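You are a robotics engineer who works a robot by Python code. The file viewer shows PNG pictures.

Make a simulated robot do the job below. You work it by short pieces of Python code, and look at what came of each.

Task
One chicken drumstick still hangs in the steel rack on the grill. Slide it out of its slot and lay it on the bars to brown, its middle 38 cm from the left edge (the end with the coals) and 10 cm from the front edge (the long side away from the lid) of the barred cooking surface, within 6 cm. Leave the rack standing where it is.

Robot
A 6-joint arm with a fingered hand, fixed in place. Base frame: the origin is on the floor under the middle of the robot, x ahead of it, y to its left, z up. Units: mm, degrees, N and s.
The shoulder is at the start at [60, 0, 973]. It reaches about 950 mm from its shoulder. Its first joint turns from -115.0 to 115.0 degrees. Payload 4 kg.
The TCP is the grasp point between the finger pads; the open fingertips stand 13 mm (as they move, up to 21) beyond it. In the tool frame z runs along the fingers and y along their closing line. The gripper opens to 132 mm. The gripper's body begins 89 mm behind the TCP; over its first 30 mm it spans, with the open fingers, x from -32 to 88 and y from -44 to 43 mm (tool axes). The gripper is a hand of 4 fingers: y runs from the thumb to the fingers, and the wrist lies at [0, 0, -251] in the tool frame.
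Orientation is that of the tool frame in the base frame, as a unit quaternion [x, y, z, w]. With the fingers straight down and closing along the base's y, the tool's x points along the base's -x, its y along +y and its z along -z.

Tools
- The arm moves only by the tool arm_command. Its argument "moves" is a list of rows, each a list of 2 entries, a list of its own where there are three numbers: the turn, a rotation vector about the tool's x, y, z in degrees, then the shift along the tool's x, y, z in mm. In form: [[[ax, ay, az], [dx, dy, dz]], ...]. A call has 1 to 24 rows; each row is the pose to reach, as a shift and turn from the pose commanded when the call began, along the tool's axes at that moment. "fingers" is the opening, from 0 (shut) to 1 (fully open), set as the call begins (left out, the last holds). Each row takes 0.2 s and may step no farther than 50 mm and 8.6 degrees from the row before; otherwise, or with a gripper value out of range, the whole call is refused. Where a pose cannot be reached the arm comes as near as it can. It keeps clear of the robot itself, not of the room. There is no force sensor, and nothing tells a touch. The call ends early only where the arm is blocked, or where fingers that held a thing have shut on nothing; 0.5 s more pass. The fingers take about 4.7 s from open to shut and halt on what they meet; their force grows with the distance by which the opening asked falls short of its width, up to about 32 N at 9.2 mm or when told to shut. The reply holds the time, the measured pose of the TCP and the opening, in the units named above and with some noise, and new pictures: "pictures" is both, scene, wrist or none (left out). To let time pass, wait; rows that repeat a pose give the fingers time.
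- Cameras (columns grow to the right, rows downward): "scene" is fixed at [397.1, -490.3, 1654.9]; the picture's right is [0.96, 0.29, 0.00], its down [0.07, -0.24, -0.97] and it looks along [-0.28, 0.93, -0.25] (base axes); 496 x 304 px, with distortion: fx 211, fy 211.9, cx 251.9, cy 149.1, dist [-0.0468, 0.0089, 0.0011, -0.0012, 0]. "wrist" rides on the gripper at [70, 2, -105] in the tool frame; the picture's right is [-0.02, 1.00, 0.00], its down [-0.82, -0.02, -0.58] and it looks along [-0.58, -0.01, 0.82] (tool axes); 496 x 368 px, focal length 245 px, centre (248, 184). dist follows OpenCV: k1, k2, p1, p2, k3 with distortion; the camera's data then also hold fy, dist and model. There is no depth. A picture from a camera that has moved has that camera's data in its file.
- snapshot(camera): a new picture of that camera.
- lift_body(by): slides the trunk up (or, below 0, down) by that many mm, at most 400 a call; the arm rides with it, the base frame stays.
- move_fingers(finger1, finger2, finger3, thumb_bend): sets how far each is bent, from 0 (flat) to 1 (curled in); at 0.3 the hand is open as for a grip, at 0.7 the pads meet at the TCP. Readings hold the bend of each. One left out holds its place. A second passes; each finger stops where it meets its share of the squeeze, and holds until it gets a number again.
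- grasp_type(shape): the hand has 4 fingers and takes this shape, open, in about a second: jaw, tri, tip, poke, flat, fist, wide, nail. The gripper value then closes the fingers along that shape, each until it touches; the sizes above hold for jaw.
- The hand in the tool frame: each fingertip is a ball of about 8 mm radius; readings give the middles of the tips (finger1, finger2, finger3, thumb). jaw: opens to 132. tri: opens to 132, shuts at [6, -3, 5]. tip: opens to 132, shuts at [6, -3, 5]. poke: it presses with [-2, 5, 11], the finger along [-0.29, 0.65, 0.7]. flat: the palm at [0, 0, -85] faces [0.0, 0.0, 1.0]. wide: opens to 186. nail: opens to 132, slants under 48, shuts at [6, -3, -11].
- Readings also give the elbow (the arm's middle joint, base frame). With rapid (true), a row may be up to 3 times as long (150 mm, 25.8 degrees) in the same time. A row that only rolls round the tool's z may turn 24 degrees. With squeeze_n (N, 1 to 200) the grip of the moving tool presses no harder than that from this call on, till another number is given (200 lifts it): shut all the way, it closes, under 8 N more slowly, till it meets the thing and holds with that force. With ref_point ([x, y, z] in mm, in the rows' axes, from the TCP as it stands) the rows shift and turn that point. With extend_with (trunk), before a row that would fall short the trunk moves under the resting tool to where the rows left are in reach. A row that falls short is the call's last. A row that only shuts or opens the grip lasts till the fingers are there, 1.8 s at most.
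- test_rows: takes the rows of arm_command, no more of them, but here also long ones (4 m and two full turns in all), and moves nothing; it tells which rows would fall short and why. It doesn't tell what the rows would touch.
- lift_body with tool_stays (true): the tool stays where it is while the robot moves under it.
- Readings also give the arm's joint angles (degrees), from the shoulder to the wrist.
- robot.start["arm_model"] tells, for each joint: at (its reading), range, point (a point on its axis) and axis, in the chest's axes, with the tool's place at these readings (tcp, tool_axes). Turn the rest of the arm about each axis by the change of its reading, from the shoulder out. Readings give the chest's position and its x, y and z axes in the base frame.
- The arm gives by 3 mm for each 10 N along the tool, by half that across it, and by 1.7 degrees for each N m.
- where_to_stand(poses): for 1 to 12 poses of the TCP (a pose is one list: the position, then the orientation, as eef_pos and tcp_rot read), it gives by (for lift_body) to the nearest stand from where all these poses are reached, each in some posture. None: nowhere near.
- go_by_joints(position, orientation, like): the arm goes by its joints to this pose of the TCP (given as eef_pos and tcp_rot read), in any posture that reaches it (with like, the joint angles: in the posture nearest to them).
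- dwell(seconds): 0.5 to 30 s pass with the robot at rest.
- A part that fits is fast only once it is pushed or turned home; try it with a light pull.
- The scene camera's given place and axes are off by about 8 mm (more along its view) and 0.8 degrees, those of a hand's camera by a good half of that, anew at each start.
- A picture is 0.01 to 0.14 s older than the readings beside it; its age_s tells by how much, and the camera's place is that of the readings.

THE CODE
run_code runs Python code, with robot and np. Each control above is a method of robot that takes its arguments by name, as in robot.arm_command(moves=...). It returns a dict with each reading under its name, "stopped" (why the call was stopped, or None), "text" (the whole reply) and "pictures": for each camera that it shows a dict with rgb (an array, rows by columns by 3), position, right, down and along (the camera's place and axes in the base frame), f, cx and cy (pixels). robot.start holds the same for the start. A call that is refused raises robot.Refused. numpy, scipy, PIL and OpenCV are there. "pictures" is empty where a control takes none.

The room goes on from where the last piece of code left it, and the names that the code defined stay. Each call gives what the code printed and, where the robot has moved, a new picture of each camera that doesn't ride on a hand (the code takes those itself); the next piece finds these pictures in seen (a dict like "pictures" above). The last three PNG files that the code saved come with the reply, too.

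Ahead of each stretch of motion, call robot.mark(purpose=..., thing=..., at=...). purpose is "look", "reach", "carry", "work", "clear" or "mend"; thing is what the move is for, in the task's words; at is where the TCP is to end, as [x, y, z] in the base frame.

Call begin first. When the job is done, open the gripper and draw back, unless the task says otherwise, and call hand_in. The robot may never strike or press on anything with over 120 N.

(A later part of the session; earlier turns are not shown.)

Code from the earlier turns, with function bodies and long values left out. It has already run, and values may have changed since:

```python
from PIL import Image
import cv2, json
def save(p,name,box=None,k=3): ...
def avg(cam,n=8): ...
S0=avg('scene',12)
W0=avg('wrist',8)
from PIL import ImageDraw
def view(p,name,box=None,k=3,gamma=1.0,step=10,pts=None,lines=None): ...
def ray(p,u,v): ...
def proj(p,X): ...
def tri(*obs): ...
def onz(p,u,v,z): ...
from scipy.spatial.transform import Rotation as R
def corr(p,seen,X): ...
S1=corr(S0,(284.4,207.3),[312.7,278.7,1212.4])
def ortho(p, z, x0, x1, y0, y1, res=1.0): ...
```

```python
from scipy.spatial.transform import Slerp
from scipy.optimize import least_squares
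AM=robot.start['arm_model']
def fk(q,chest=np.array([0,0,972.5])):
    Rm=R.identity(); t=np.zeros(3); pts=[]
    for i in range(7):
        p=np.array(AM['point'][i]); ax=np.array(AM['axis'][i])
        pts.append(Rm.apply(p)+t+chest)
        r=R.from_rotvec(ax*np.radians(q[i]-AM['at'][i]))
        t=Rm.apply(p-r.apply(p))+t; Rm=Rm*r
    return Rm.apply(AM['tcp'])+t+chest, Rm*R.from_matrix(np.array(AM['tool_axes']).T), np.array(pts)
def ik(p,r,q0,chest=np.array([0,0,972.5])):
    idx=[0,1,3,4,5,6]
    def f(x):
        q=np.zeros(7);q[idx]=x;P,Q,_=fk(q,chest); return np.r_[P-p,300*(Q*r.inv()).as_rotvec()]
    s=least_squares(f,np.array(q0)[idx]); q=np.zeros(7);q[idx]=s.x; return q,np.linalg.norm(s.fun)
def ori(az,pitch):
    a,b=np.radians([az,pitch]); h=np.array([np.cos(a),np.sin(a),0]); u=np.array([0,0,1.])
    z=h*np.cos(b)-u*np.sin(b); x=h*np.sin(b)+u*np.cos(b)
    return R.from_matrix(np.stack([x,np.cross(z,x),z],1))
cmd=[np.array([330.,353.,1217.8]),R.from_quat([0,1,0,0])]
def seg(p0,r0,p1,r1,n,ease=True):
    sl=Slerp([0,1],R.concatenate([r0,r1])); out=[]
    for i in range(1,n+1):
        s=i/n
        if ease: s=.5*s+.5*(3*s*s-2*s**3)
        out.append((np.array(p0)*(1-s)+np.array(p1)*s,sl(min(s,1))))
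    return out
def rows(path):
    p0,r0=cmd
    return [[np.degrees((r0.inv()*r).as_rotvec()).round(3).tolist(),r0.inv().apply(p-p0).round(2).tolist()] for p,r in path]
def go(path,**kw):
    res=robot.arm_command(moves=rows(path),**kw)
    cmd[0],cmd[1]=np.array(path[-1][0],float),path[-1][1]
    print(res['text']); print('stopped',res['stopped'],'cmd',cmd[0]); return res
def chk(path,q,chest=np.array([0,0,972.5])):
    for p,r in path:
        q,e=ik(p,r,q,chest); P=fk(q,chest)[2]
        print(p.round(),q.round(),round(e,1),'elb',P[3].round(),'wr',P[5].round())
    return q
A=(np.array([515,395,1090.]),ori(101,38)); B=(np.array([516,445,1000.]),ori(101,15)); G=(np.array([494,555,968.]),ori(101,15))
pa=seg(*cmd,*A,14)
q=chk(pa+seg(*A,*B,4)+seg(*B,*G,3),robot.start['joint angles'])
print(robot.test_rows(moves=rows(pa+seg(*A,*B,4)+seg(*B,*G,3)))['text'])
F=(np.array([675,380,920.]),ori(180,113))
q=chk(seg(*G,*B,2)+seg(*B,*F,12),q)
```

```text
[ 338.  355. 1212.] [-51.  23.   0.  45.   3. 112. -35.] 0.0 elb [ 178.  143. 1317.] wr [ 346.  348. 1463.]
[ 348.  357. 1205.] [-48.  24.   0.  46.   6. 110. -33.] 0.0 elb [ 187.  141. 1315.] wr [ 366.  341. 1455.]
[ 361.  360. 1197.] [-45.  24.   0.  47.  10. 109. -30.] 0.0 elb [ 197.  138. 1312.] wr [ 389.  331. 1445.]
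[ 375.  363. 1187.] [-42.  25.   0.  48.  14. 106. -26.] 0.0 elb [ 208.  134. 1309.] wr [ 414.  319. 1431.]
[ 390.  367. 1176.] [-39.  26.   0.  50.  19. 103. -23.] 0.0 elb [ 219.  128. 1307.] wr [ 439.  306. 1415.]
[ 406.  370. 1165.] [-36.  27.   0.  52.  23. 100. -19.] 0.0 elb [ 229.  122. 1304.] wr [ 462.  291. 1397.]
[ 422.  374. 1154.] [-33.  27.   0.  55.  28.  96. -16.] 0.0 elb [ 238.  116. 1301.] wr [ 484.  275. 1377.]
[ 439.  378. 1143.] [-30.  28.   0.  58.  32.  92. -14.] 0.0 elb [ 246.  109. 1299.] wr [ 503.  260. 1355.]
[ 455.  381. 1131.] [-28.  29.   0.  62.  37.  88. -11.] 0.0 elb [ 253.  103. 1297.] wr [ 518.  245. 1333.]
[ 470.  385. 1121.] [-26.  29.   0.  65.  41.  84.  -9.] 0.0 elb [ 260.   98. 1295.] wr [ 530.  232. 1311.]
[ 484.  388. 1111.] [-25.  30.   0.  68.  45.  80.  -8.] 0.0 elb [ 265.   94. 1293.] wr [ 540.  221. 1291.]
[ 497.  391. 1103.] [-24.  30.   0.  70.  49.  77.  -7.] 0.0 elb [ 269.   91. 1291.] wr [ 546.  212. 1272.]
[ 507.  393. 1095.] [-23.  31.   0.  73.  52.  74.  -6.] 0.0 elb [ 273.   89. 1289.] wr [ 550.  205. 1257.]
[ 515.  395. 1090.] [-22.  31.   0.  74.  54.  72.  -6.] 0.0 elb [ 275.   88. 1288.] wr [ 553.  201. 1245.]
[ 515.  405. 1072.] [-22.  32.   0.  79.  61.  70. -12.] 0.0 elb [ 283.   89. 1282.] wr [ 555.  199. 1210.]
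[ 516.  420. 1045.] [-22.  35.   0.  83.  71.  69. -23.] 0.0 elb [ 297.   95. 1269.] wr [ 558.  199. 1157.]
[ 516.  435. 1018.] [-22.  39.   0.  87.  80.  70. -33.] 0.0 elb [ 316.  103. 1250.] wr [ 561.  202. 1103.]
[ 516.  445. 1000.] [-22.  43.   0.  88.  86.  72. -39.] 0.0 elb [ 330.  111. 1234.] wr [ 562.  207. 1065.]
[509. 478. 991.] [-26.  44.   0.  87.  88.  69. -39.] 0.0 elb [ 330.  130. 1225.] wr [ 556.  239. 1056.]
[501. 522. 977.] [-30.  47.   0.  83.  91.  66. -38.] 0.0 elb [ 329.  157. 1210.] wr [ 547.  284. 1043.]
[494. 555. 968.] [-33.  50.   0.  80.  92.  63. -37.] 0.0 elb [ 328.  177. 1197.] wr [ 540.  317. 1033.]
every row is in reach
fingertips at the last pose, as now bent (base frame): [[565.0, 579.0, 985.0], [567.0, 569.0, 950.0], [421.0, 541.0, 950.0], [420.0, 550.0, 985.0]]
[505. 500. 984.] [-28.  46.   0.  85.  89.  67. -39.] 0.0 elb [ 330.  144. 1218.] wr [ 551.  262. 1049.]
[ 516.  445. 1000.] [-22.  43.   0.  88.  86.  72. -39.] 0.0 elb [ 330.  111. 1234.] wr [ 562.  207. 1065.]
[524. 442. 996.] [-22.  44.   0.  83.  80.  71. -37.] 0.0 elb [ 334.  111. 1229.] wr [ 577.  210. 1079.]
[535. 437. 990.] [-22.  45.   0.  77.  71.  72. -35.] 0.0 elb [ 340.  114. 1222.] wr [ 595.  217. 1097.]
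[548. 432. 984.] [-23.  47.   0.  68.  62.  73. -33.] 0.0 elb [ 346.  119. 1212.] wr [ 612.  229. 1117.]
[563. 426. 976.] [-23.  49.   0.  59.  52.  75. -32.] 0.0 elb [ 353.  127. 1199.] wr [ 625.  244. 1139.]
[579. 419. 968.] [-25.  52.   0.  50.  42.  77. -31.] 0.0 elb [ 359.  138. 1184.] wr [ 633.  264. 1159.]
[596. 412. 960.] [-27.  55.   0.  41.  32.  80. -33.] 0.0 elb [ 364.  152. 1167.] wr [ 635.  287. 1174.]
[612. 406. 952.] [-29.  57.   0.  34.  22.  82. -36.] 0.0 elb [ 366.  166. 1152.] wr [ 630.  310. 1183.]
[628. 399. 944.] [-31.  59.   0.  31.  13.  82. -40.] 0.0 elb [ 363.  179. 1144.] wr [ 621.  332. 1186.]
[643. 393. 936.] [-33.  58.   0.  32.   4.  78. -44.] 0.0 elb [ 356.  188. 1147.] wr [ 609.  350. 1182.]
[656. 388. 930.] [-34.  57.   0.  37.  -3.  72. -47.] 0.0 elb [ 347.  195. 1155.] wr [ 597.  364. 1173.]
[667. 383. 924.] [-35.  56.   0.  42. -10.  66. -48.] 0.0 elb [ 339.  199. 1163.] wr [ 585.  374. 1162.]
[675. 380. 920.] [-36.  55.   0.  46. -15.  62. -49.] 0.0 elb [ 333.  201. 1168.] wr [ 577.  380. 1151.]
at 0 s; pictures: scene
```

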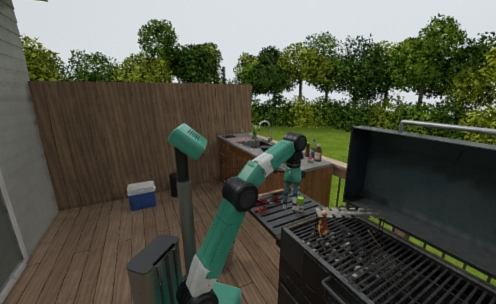

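```python
robot.mark(purpose='reach',thing='chicken drumstick',at=[494,555,968])
r=go(pa)
W1=avg('wrist',6); S2=avg('scene',6)
view(W1,'w.png',None,3,0.85,20)
print(proj(W1,[[494,555,962],[494,555,1048]]))
```

```text
clock: 3.3
eef_pos: [515.2, 393.5, 1090.0]
tcp_rot: [0.572, 0.694, 0.278, -0.337]
opening: 132.0
shape: jaw
bend: [0.3, 0.3, 0.3, 0.3]
fingertips: [[17.4, 74.2, 4.8], [-18.7, 74.4, 4.2], [-18.3, -73.7, 5.3], [18.0, -73.6, 5.4]]
joint angles: [-22.1, 31.0, 0.0, 74.0, 54.1, 72.1, -5.3]
elbow: [276.1, 88.1, 1287.4]
joints allow a turn about the tool's z of: [170.0, -160.0]
trunk travel left (down, up): [-680.0, 310.0]
chest position: [0.4, 0.9, 972.3]
chest axes: [[1.0, 0.0, 0.0002], [0.0, 1.0, 0.0], [-0.0002, 0.0, 1.0]]
stopped None cmd [ 515.  395. 1090.]
[[256.00007212  81.73857239]
 [257.07502654  13.68269925]]
at 3 s; pictures: scene, w.png
```

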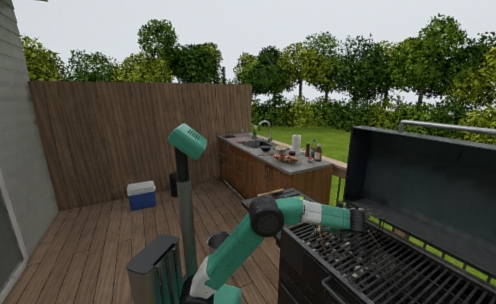

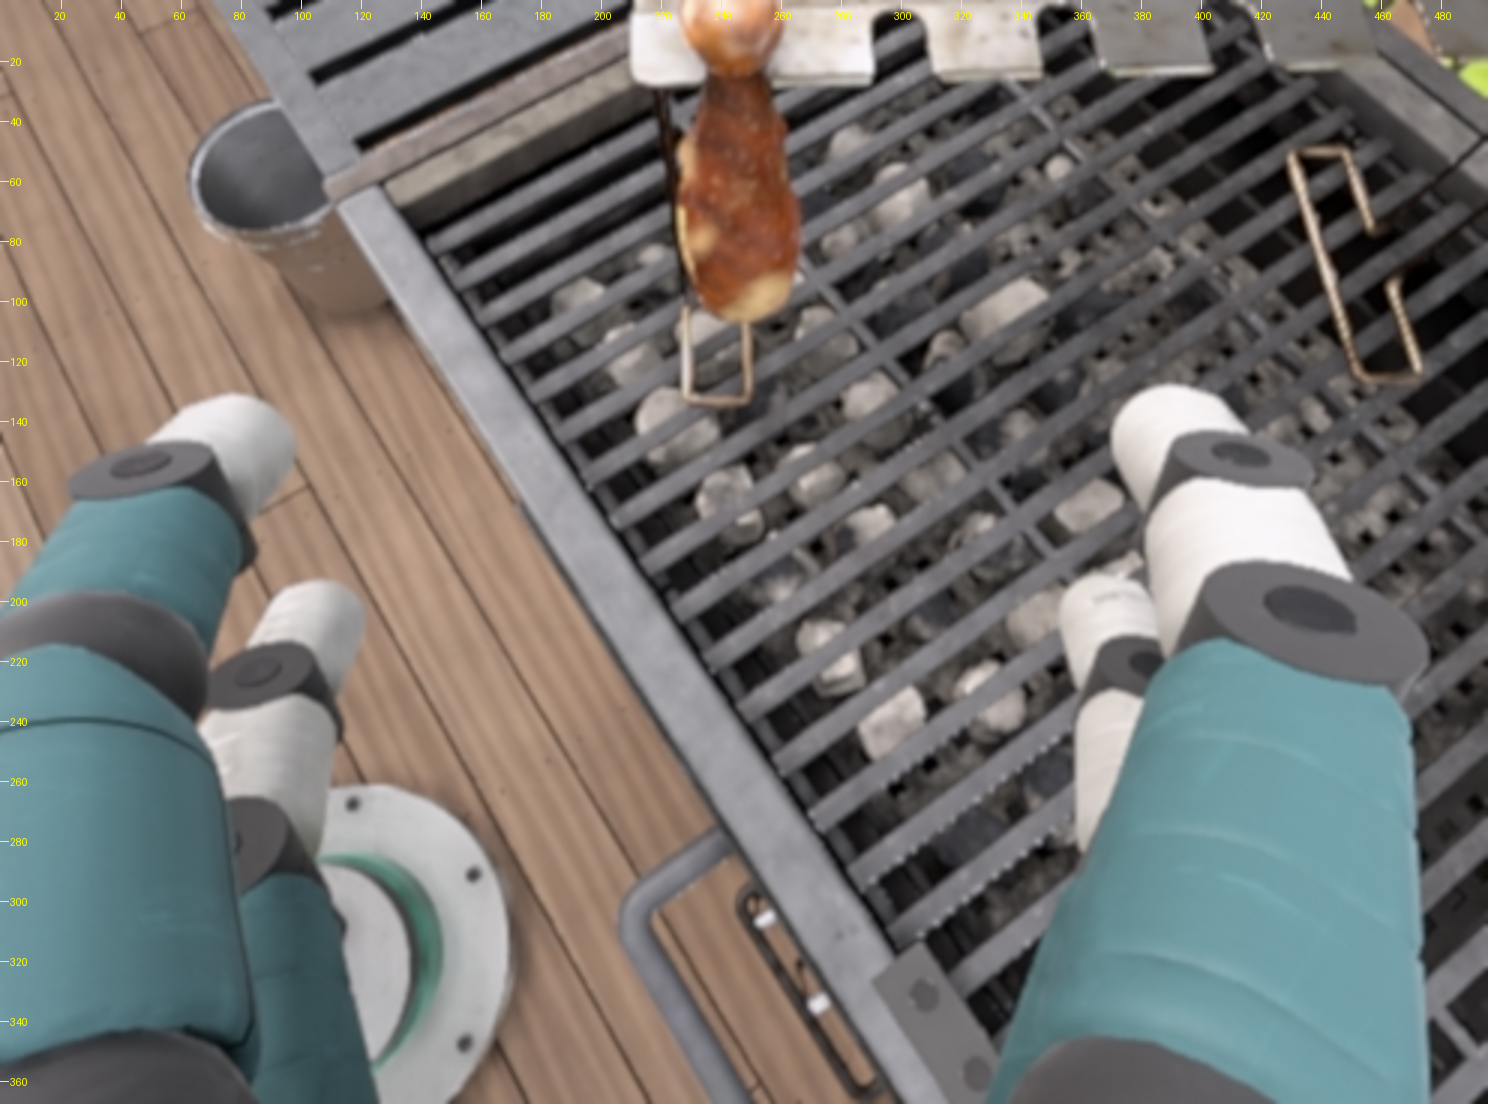

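```python
view(W1,'w.png',(195,0,325,145),9,0.7)
view(W1,'w2.png',(340,0,496,140),9,0.7)
view(W1,'w3.png',(90,20,230,140),9,0.7)
```

```text
at 3 s; pictures: w.png, w2.png, w3.png
```

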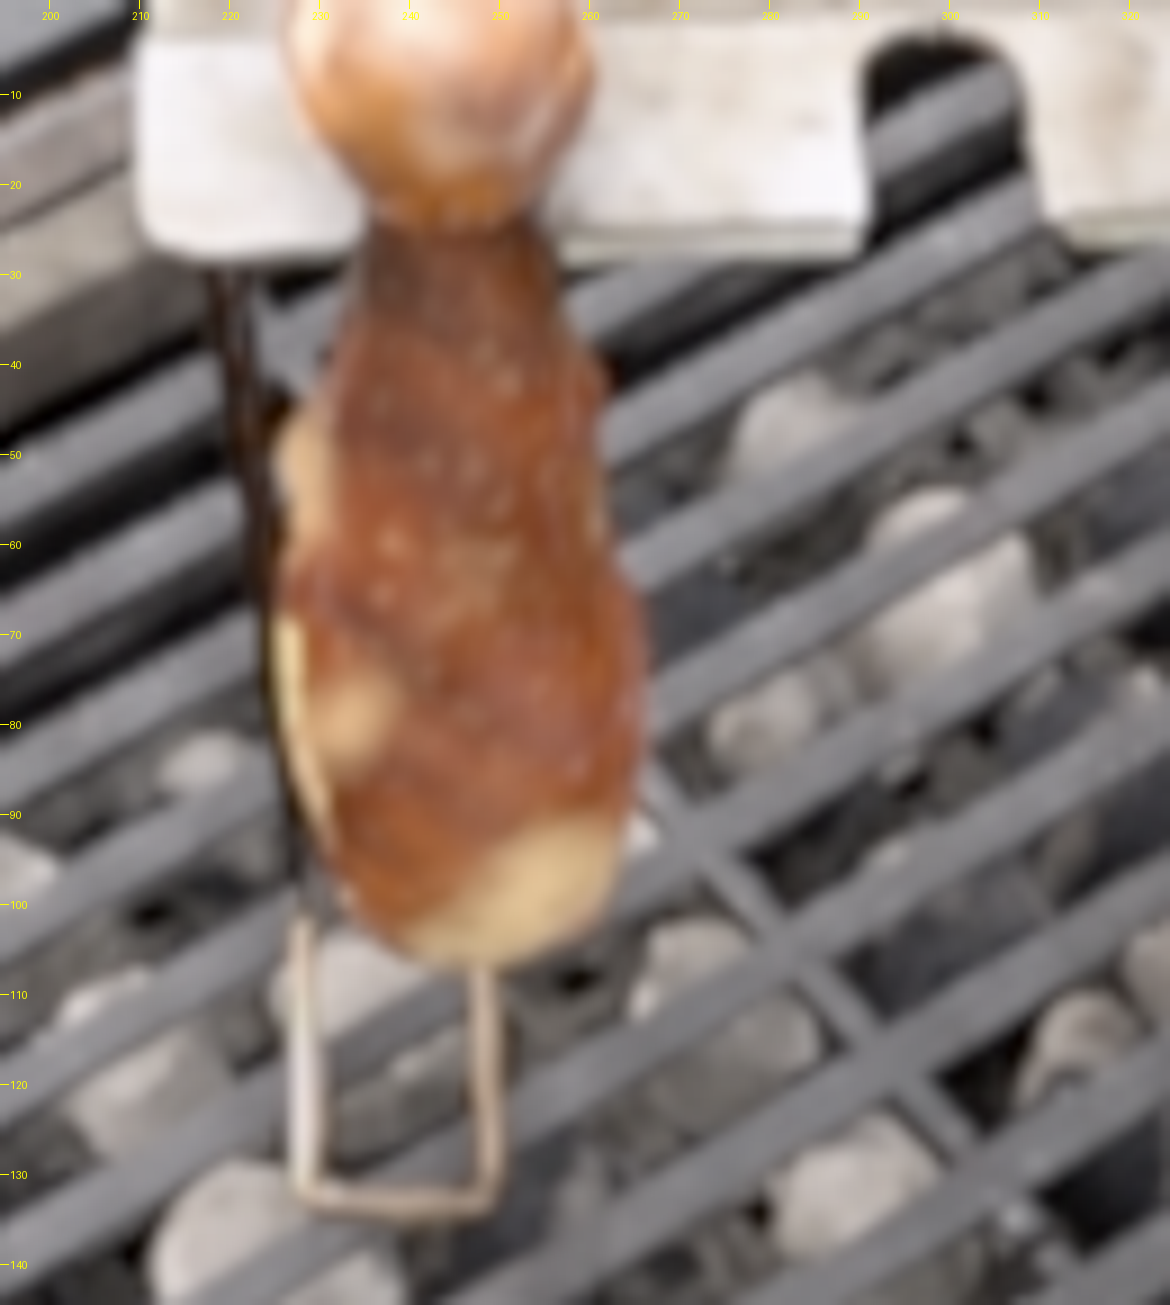

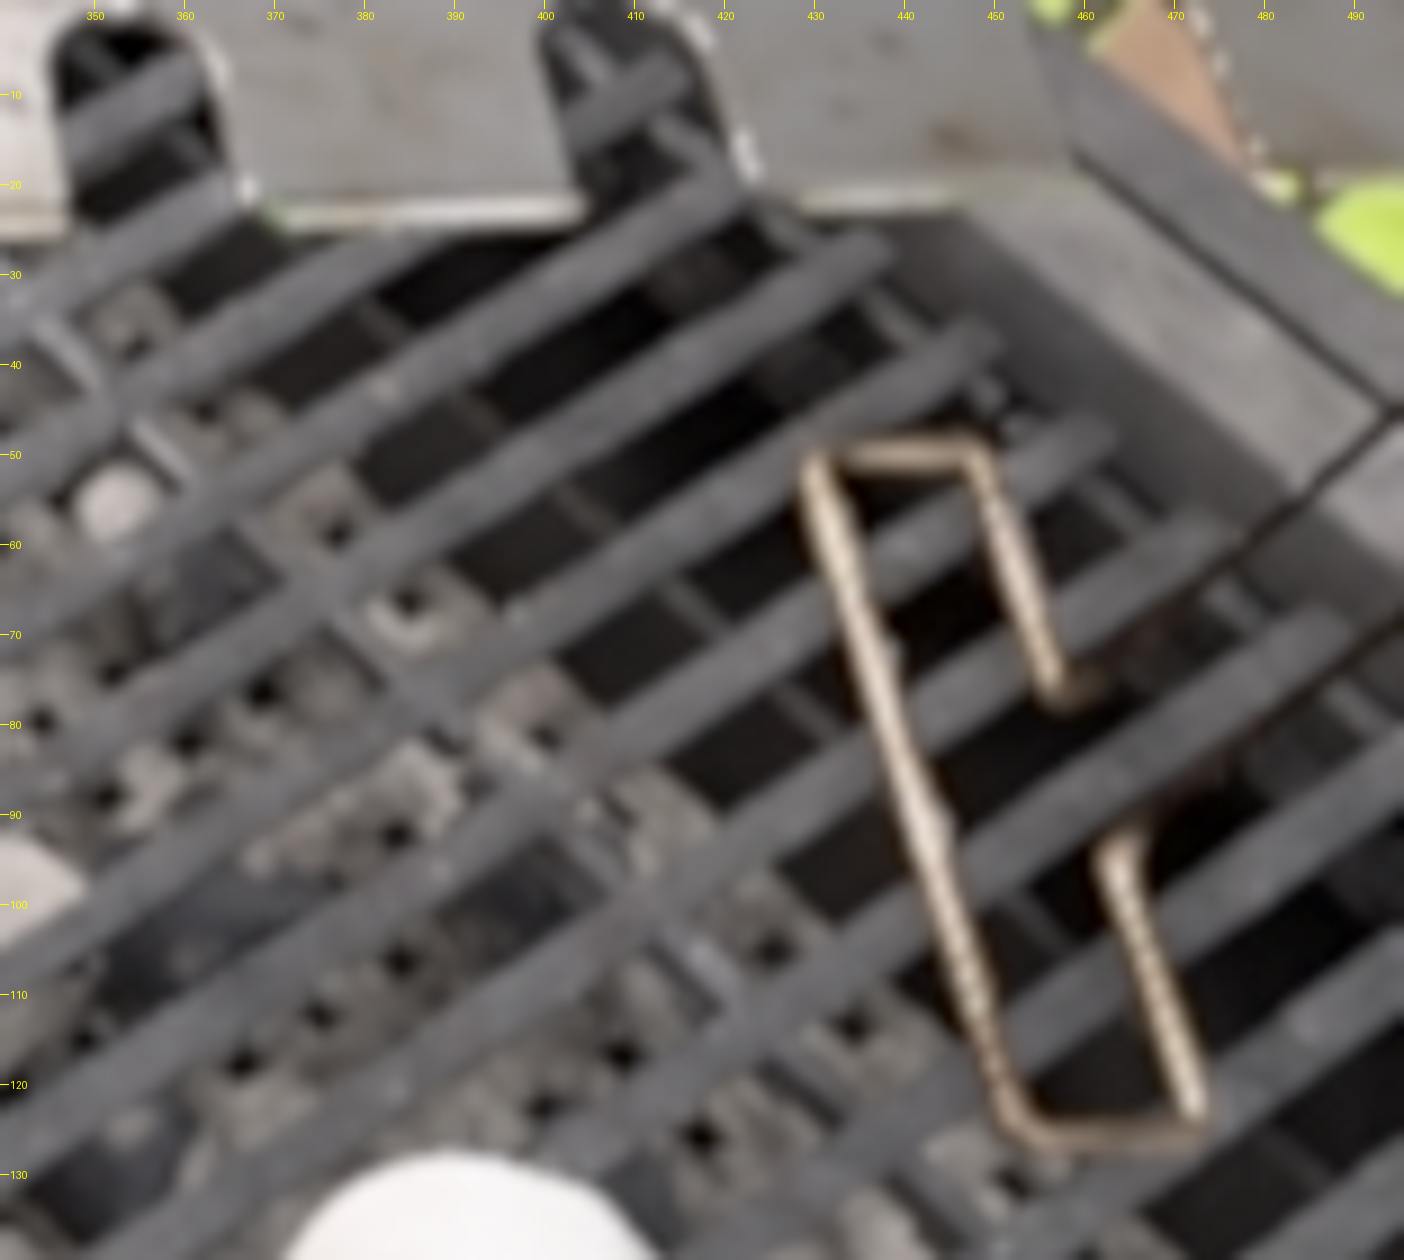

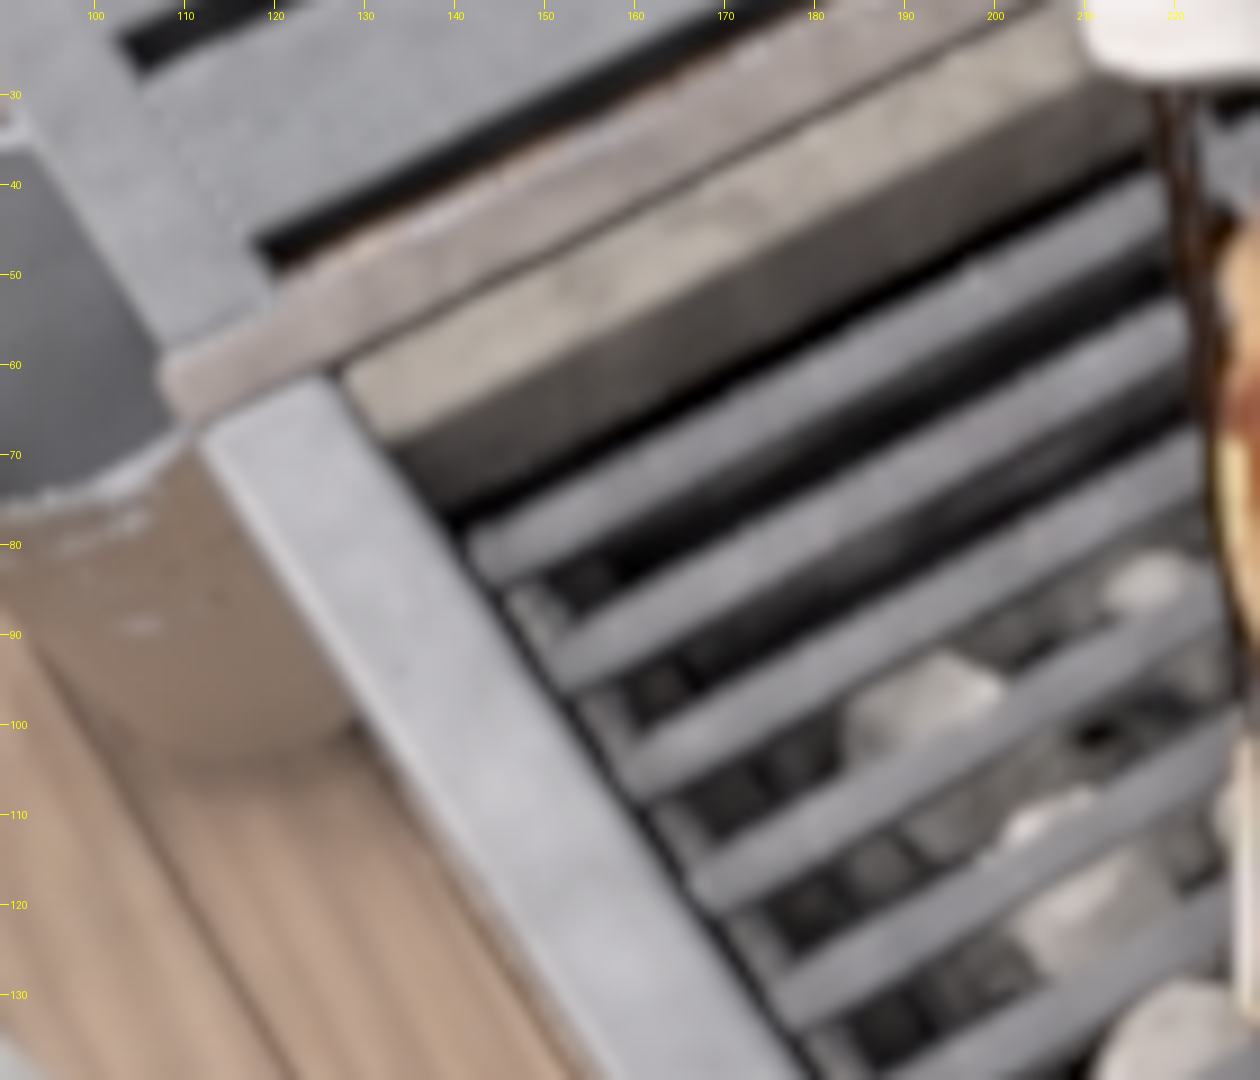

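```python
view(W1,'w.png',(195,260,345,368),9,0.7)
view(W0,'w2.png',(195,140,265,225),12,0.7)
view(W0,'w3.png',(320,120,420,270),8,0.7)
```

```text
at 3 s; pictures: w.png, w2.png, w3.png
```

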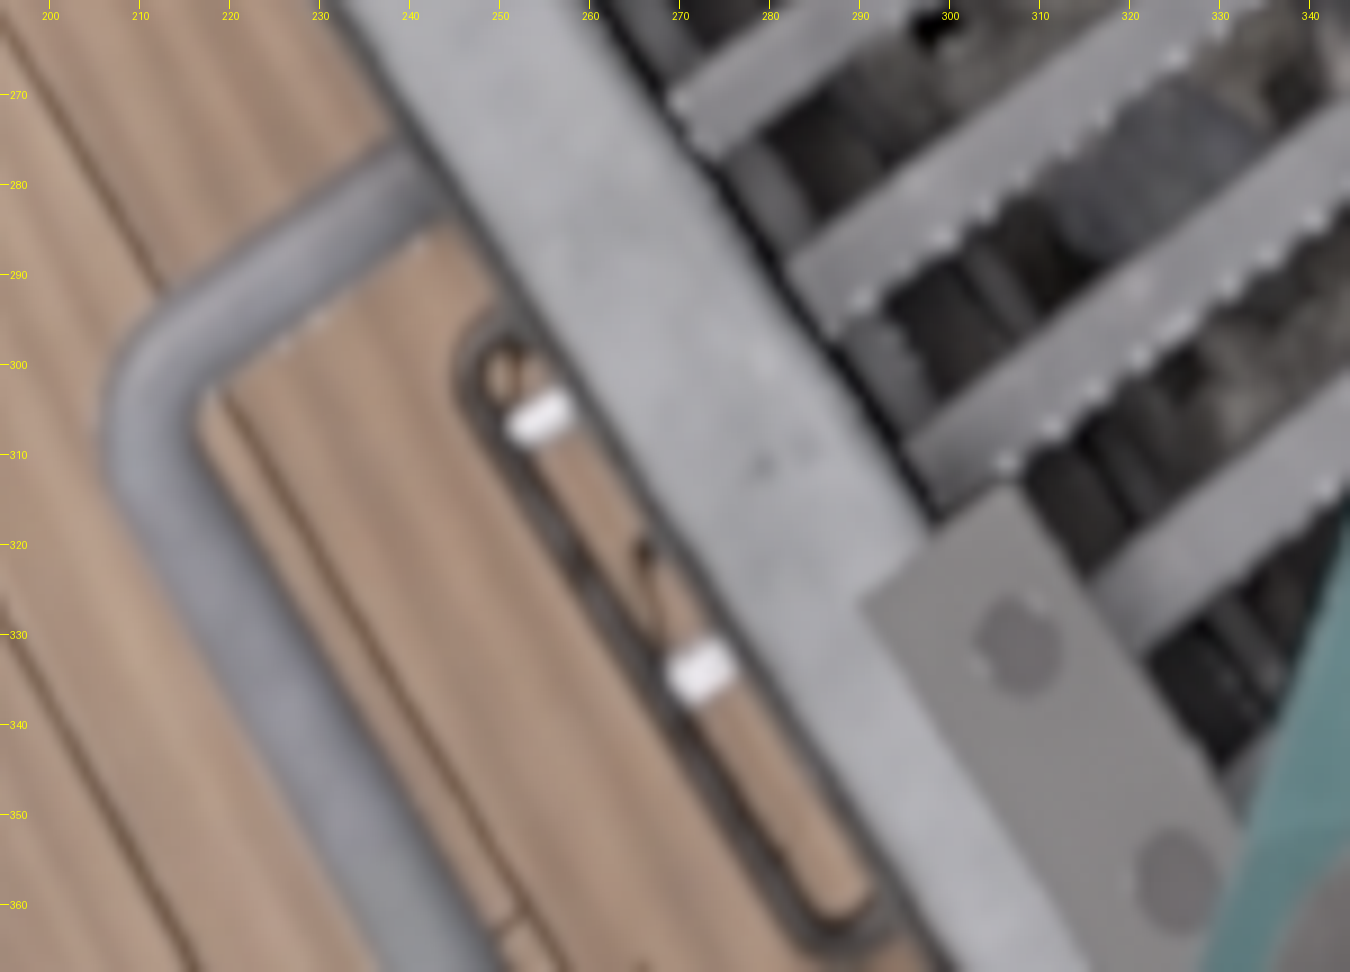

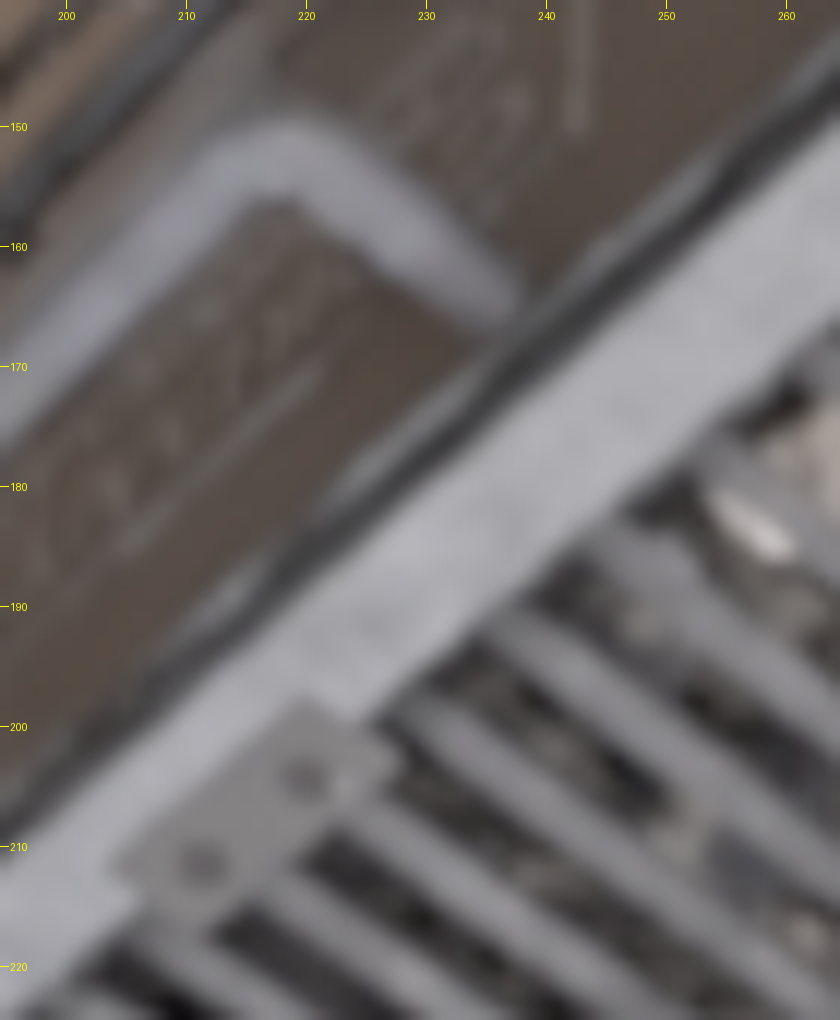

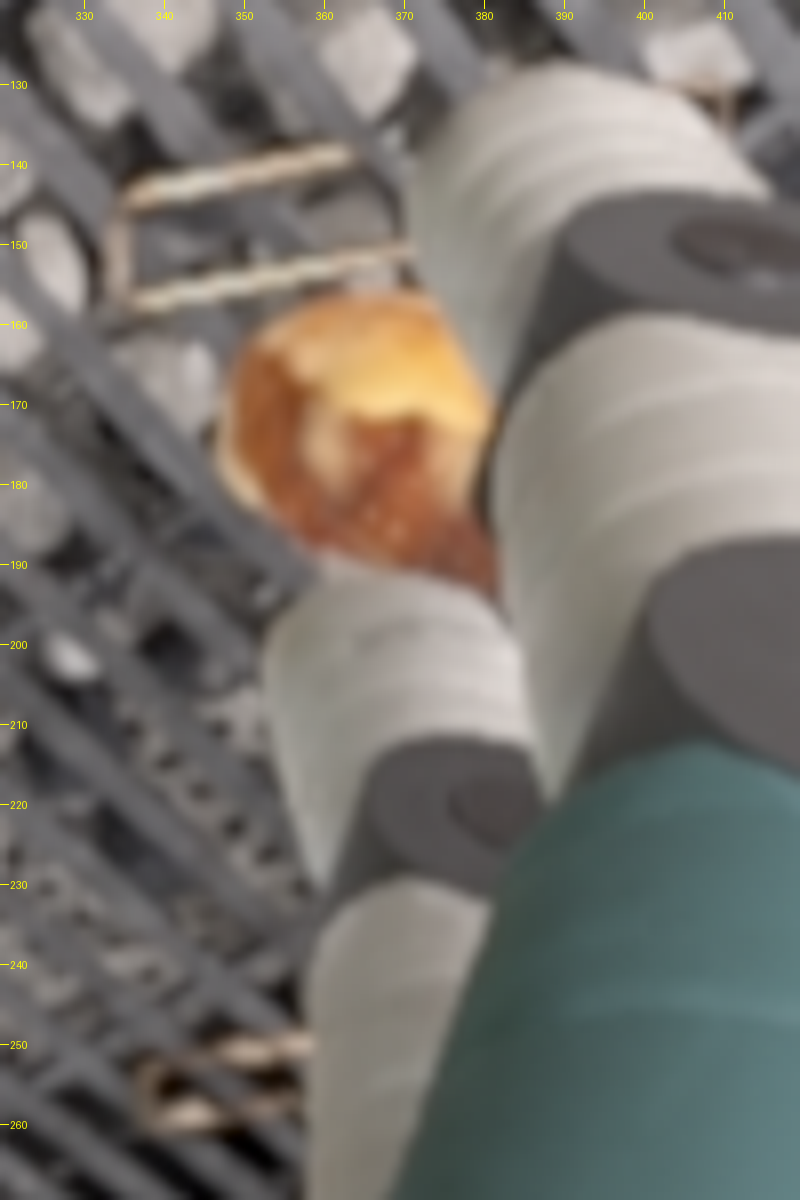

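```python
views={'S0':S0,'W0':W0,'W1':W1}
obs={
'corner':{'S0':(281,226.5),'W0':(426.5,7.0),'W1':(106.3,60.0)},
'rimin':{'W0':(422.7,33),'W1':(125.7,60.3)},
'rimout':{'W0':(415,17),'W1':(111.5,68)},
'riv1':{'W0':(219.8,204.2),'W1':(307.6,331.2)},
'riv2':{'W0':(211.2,211.6),'W1':(325,357.5)},
'handle':{'S0':(322.5,281.5),'W0':(217.7,153),'W1':(211.3,306.5)},
'fn1':{'W0':(334.3,143.8),'W1':(228.3,132.6)},
'fn2':{'W0':(334.5,157.6),'W1':(248.8,133)},
'ff1':{'S0':(380,246),'W0':(338,252.7),'W1':(452.7,125.5)},
'ff2':{'W0':(338.3,260),'W1':(472.5,125)},
'ff3':{'S0':(367.3,229.5),'W1':(429.7,50)},
'coal':{'S0':(348.3,233),'W1':(352.4,55.5)},
'knob':{'S0':(323.8,212.3),'W1':(243.3,4.5)},
'meat':{'S0':(322.5,228.5),'W0':(365.5,174),'W1':(245.5,82)},
'pl1':{'S0':(318.3,216.7),'W1':(210,28)},
'sl2':{'S0':(333.8,217),'W1':(300.5,27)},
'sl3':{'S0':(343.7,217),'W1':(357.5,25.3)},
}
tipsT=np.array(robot.start['fingertips'])
def adj(p,x):
    q=dict(p); M=np.stack([p['right'],p['down'],p['along']],1)
    M2=M@R.from_rotvec(np.radians(x[3:6])).as_matrix()
    q['position']=p['position']+M@x[:3]; q['right'],q['down'],q['along']=M2.T; return q
tips0=np.array([330.3,352.9,1217.6])+R.from_quat([0,1,0,0]).apply(tipsT)
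def BA(loose=('meat','knob','handle')):
    names=list(obs); wv=[k for k in views if k[0]=='W']
    X0=np.array([tri(*[(views[v],*uv) for v,uv in obs[n].items()])[0] for n in names])
    def cams(x):
        C={}
        for k in views:
            if k[0]=='S': C[k]=adj(views[k],x[:6])
            else: i=wv.index(k); C[k]=adj(views[k],x[6:12]+x[12+6*i:18+6*i])
        return C
    n0=12+6*len(wv)
    def f(x):
        C=cams(x); X=x[n0:].reshape(-1,3)
        r=[x[:6]/[6,6,10,.6,.6,.6],x[6:12]/[4,4,5,.35,.35,.35],x[12:n0]/np.tile([.5,.5,.5,.08,.08,.08],len(wv))]
        for n,P in zip(names,X):
            for v,uv in obs[n].items():
                r.append((proj(C[v],P)[0]-uv)/((.5 if v[0]=='S' else .7)*(3 if n in loose and v[0]=='W' else 1)))
        t=proj(C['W0'],tips0)
        r.append(((t[0]+t[3])/2-[234.3,146.2])/[1,3]); r.append(((t[1]+t[2])/2-[236.8,206])/[1,3])
        t=proj(C['S0'],tips0); r.append((t[3]-[284.4,207.3])/.6); r.append((t[2]-[293.5,208.7])/.8)
        return np.concatenate(r)
    s=least_squares(f,np.r_[np.zeros(n0),X0.ravel()],loss='soft_l1'); x=s.x
    print('scene',x[:6].round(2),'wrist',x[6:12].round(2),'cost',s.cost)
    C=cams(x); P=dict(zip(names,x[n0:].reshape(-1,3)))
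    for n in names: print(n,P[n].round(1),[(proj(C[v],P[n])[0]-uv).round(1).tolist() for v,uv in obs[n].items()])
    return C,P,x
C,P,xx=BA()
```

```text
scene [6.47 6.8  0.09 0.25 0.02 0.15] wrist [ 4.4  -0.25  2.05  0.59  0.34 -0.3 ] cost 7.940965834445485
corner [255.5 609.3 902. ] [[-0.1, -0.5], [0.3, 0.2], [-0.1, 0.6]]
rimin [285.9 614.8 902.6] [[-0.2, -0.1], [0.1, -0.2]]
rimout [266.6 598.5 899.9] [[0.1, 0.1], [-0.1, 0.1]]
riv1 [602.3 293.7 901.1] [[-0.0, 0.0], [0.0, -0.0]]
riv2 [623.  272.4 901.7] [[-0.1, 0.0], [0.0, -0.1]]
handle [489.2 294.4 874.8] [[0.1, -0.0], [-0.9, -0.3], [0.0, -0.4]]
fn1 [465.8 523.6 891.5] [[0.3, 0.1], [-0.1, 0.2]]
fn2 [495.1 528.4 891.7] [[-0.2, -0.1], [0.1, -0.2]]
ff1 [787.4 593.9 885.3] [[-0.2, 0.1], [0.1, -0.1], [0.1, 0.1]]
ff2 [813.  597.6 888.3] [[-0.3, -0.3], [0.1, -0.2]]
ff3 [749.1 713.7 899.7] [[0.2, -0.2], [-0.1, 0.1]]
coal [658.6 768.7 819.5] [[-0.2, 0.1], [0.1, -0.0]]
knob [ 486.2  558.4 1055.4] [[0.2, 0.6], [-0.5, -1.0]]
meat [486.9 557.5 962.8] [[0.1, -0.0], [-1.3, -1.1], [0.3, -0.9]]
pl1 [ 457.8  546.8 1038.4] [[-0.2, -0.5], [0.1, 0.1]]
sl2 [ 537.8  562.6 1037.1] [[0.1, 0.0], [-0.0, -0.0]]
sl3 [ 585.4  563.2 1044.7] [[-0.0, 0.0], [0.0, -0.0]]
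at 3 s; pictures: none, as the robot has not moved
```

```python
B=(np.array([491,466,1005.]),ori(92,15))
robot.mark(purpose='reach',thing='chicken drumstick',at=[487,554,968])
r=go(seg(*cmd,*B,7),fingers=0.6)
W2=avg('wrist',6); S3=avg('scene',6)
view(W2,'w.png',None,3,0.85,20)
view(W2,'w2.png',(160,0,340,190),7,0.75,10)
print(proj(adj(W2,xx[6:12]),[P['knob'],P['meat'],P['fn1'],P['fn2']]))
```

```text
clock: 5.2
eef_pos: [493.1, 465.7, 1004.1]
tcp_rot: [0.55, 0.571, 0.424, -0.438]
opening: 79.2
shape: jaw
bend: [0.46, 0.46, 0.46, 0.46]
fingertips: [[18.0, 48.2, 5.0], [-18.1, 47.2, 5.2], [-18.5, -46.9, 4.1], [18.2, -48.1, 5.2]]
joint angles: [-26.8, 36.6, 0.0, 100.3, 97.9, 62.2, -45.7]
elbow: [294.2, 120.5, 1263.1]
joints allow a turn about the tool's z of: [210.0, -120.0]
trunk travel left (down, up): [-680.0, 310.0]
chest position: [0.5, 0.8, 972.3]
chest axes: [[1.0, 0.0, 0.0001], [0.0, 1.0, 0.0001], [-0.0001, -0.0001, 1.0]]
stopped None cmd [ 491.  466. 1005.]
[[232.28030717   3.72167631]
 [239.85721525 132.75951181]
 [219.93973477 211.120851  ]
 [249.3180185  207.5044417 ]]
at 5 s; pictures: scene, w.png, w2.png
```

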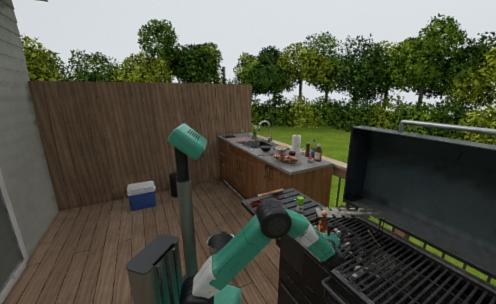

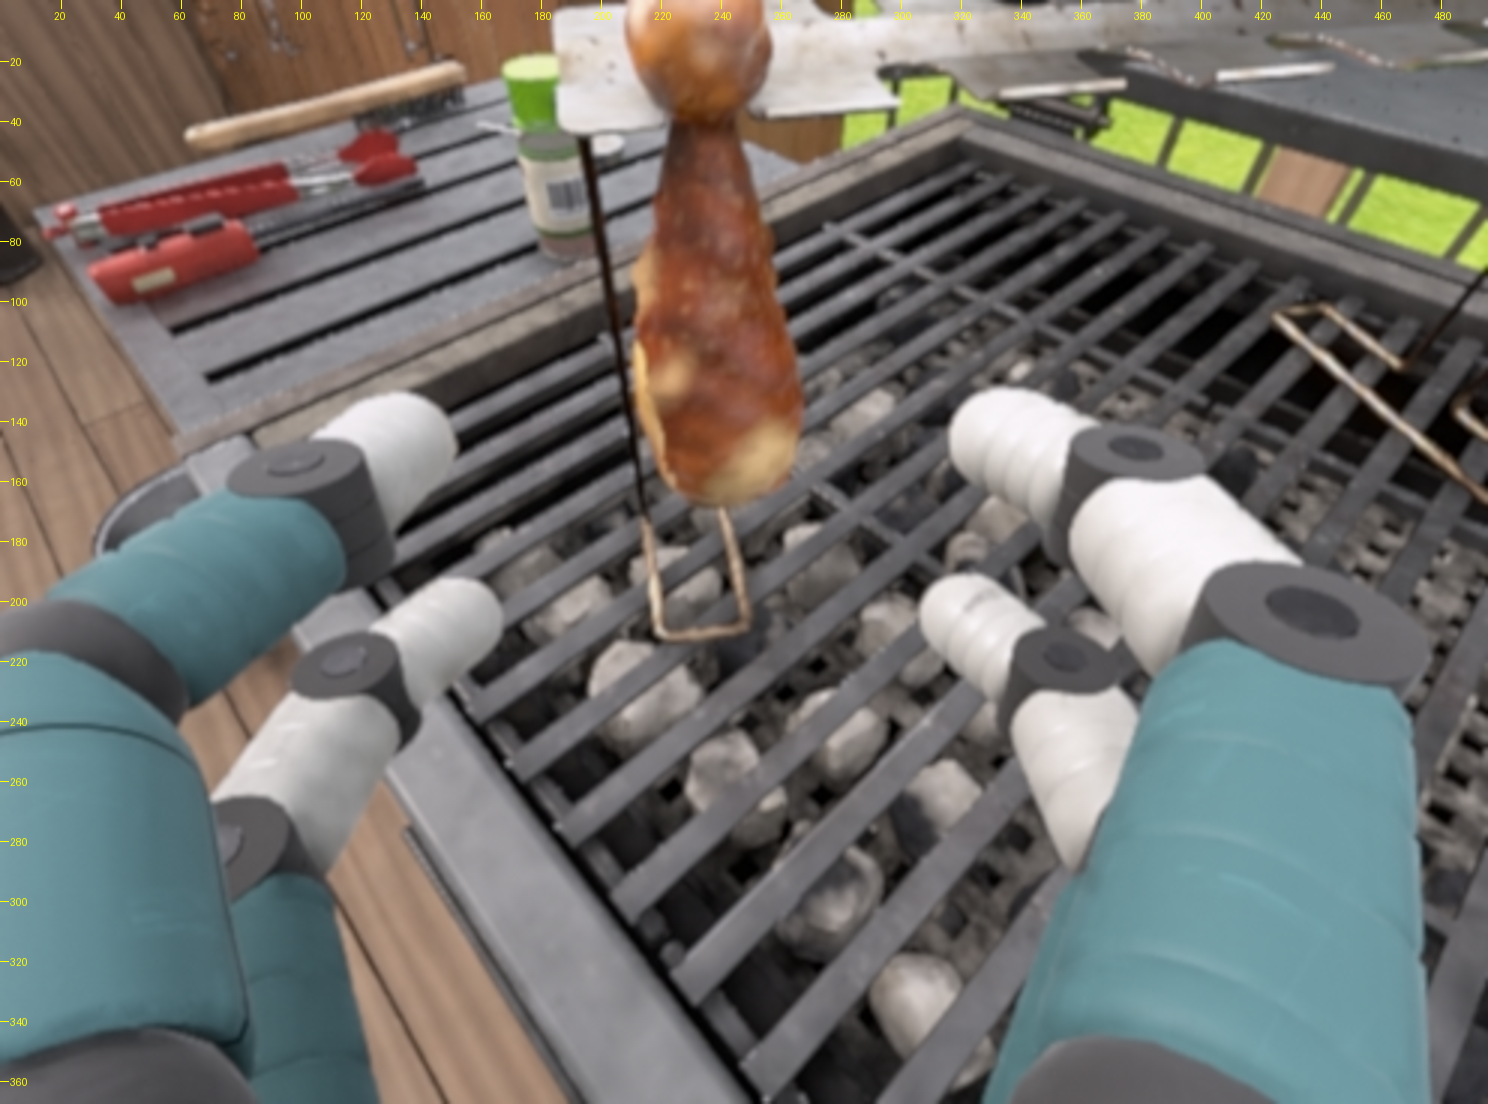

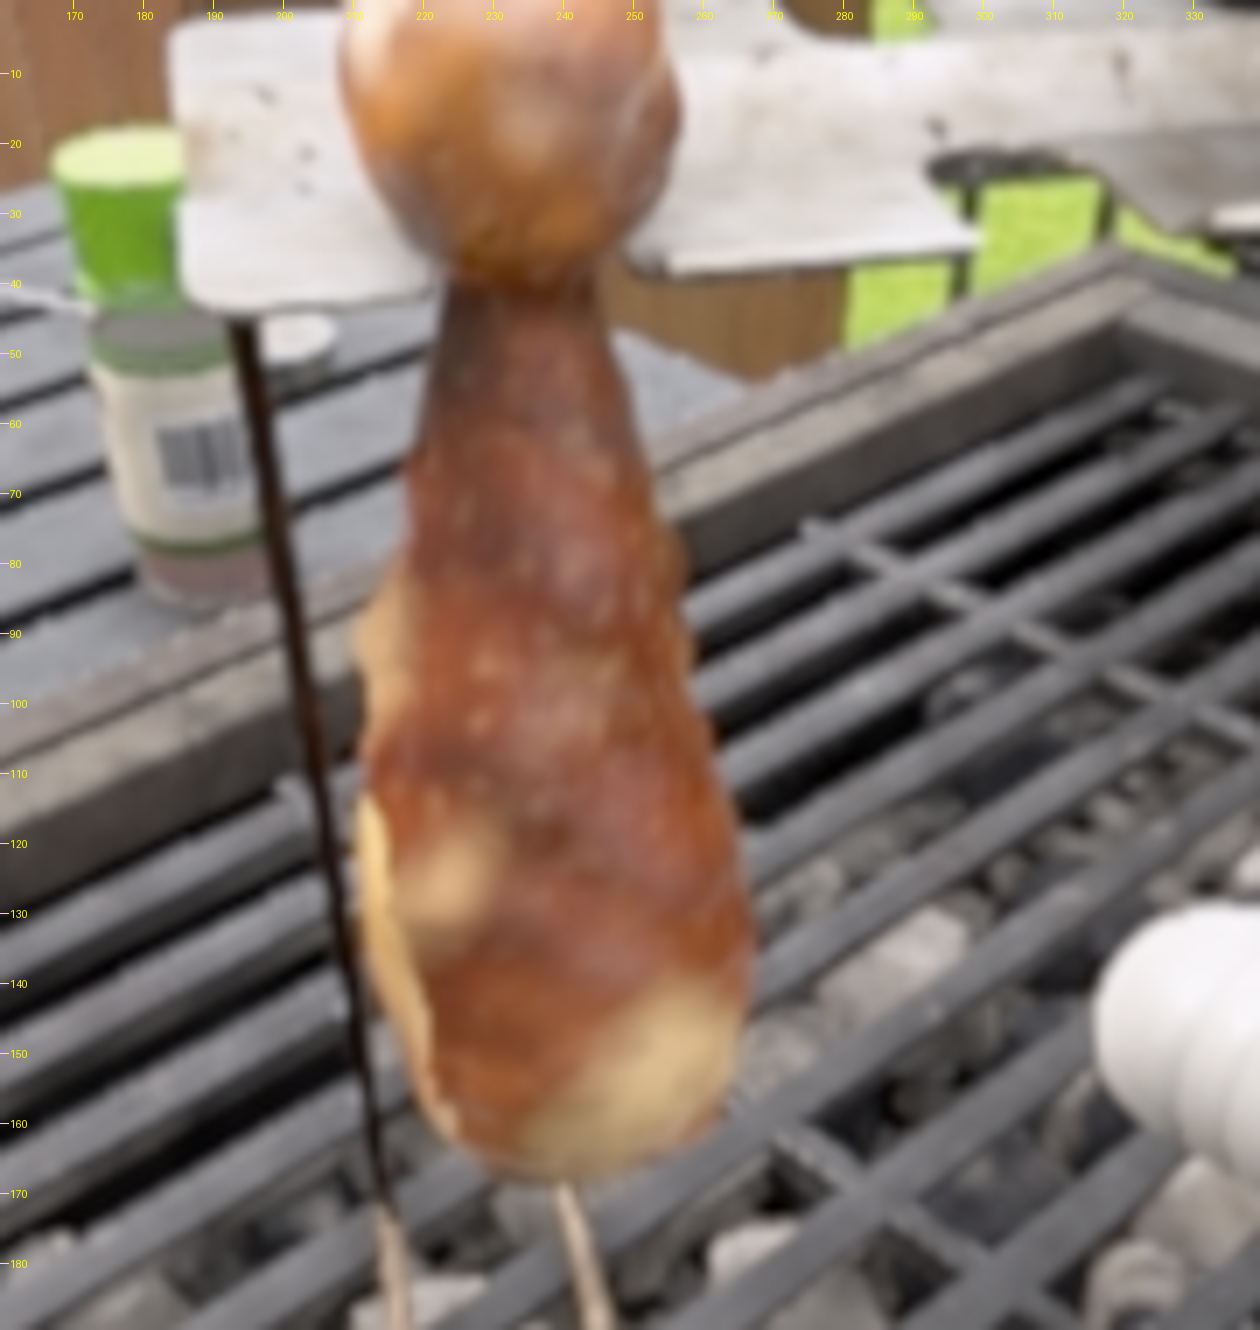

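```python
view(W2,'w.png',(280,0,496,60),7,0.8,10)
view(W2,'w2.png',(200,160,270,225),12,0.8,10)
view(W2,'w3.png',(410,80,496,175),10,0.8,10)
```

```text
at 5 s; pictures: w.png, w2.png, w3.png
```

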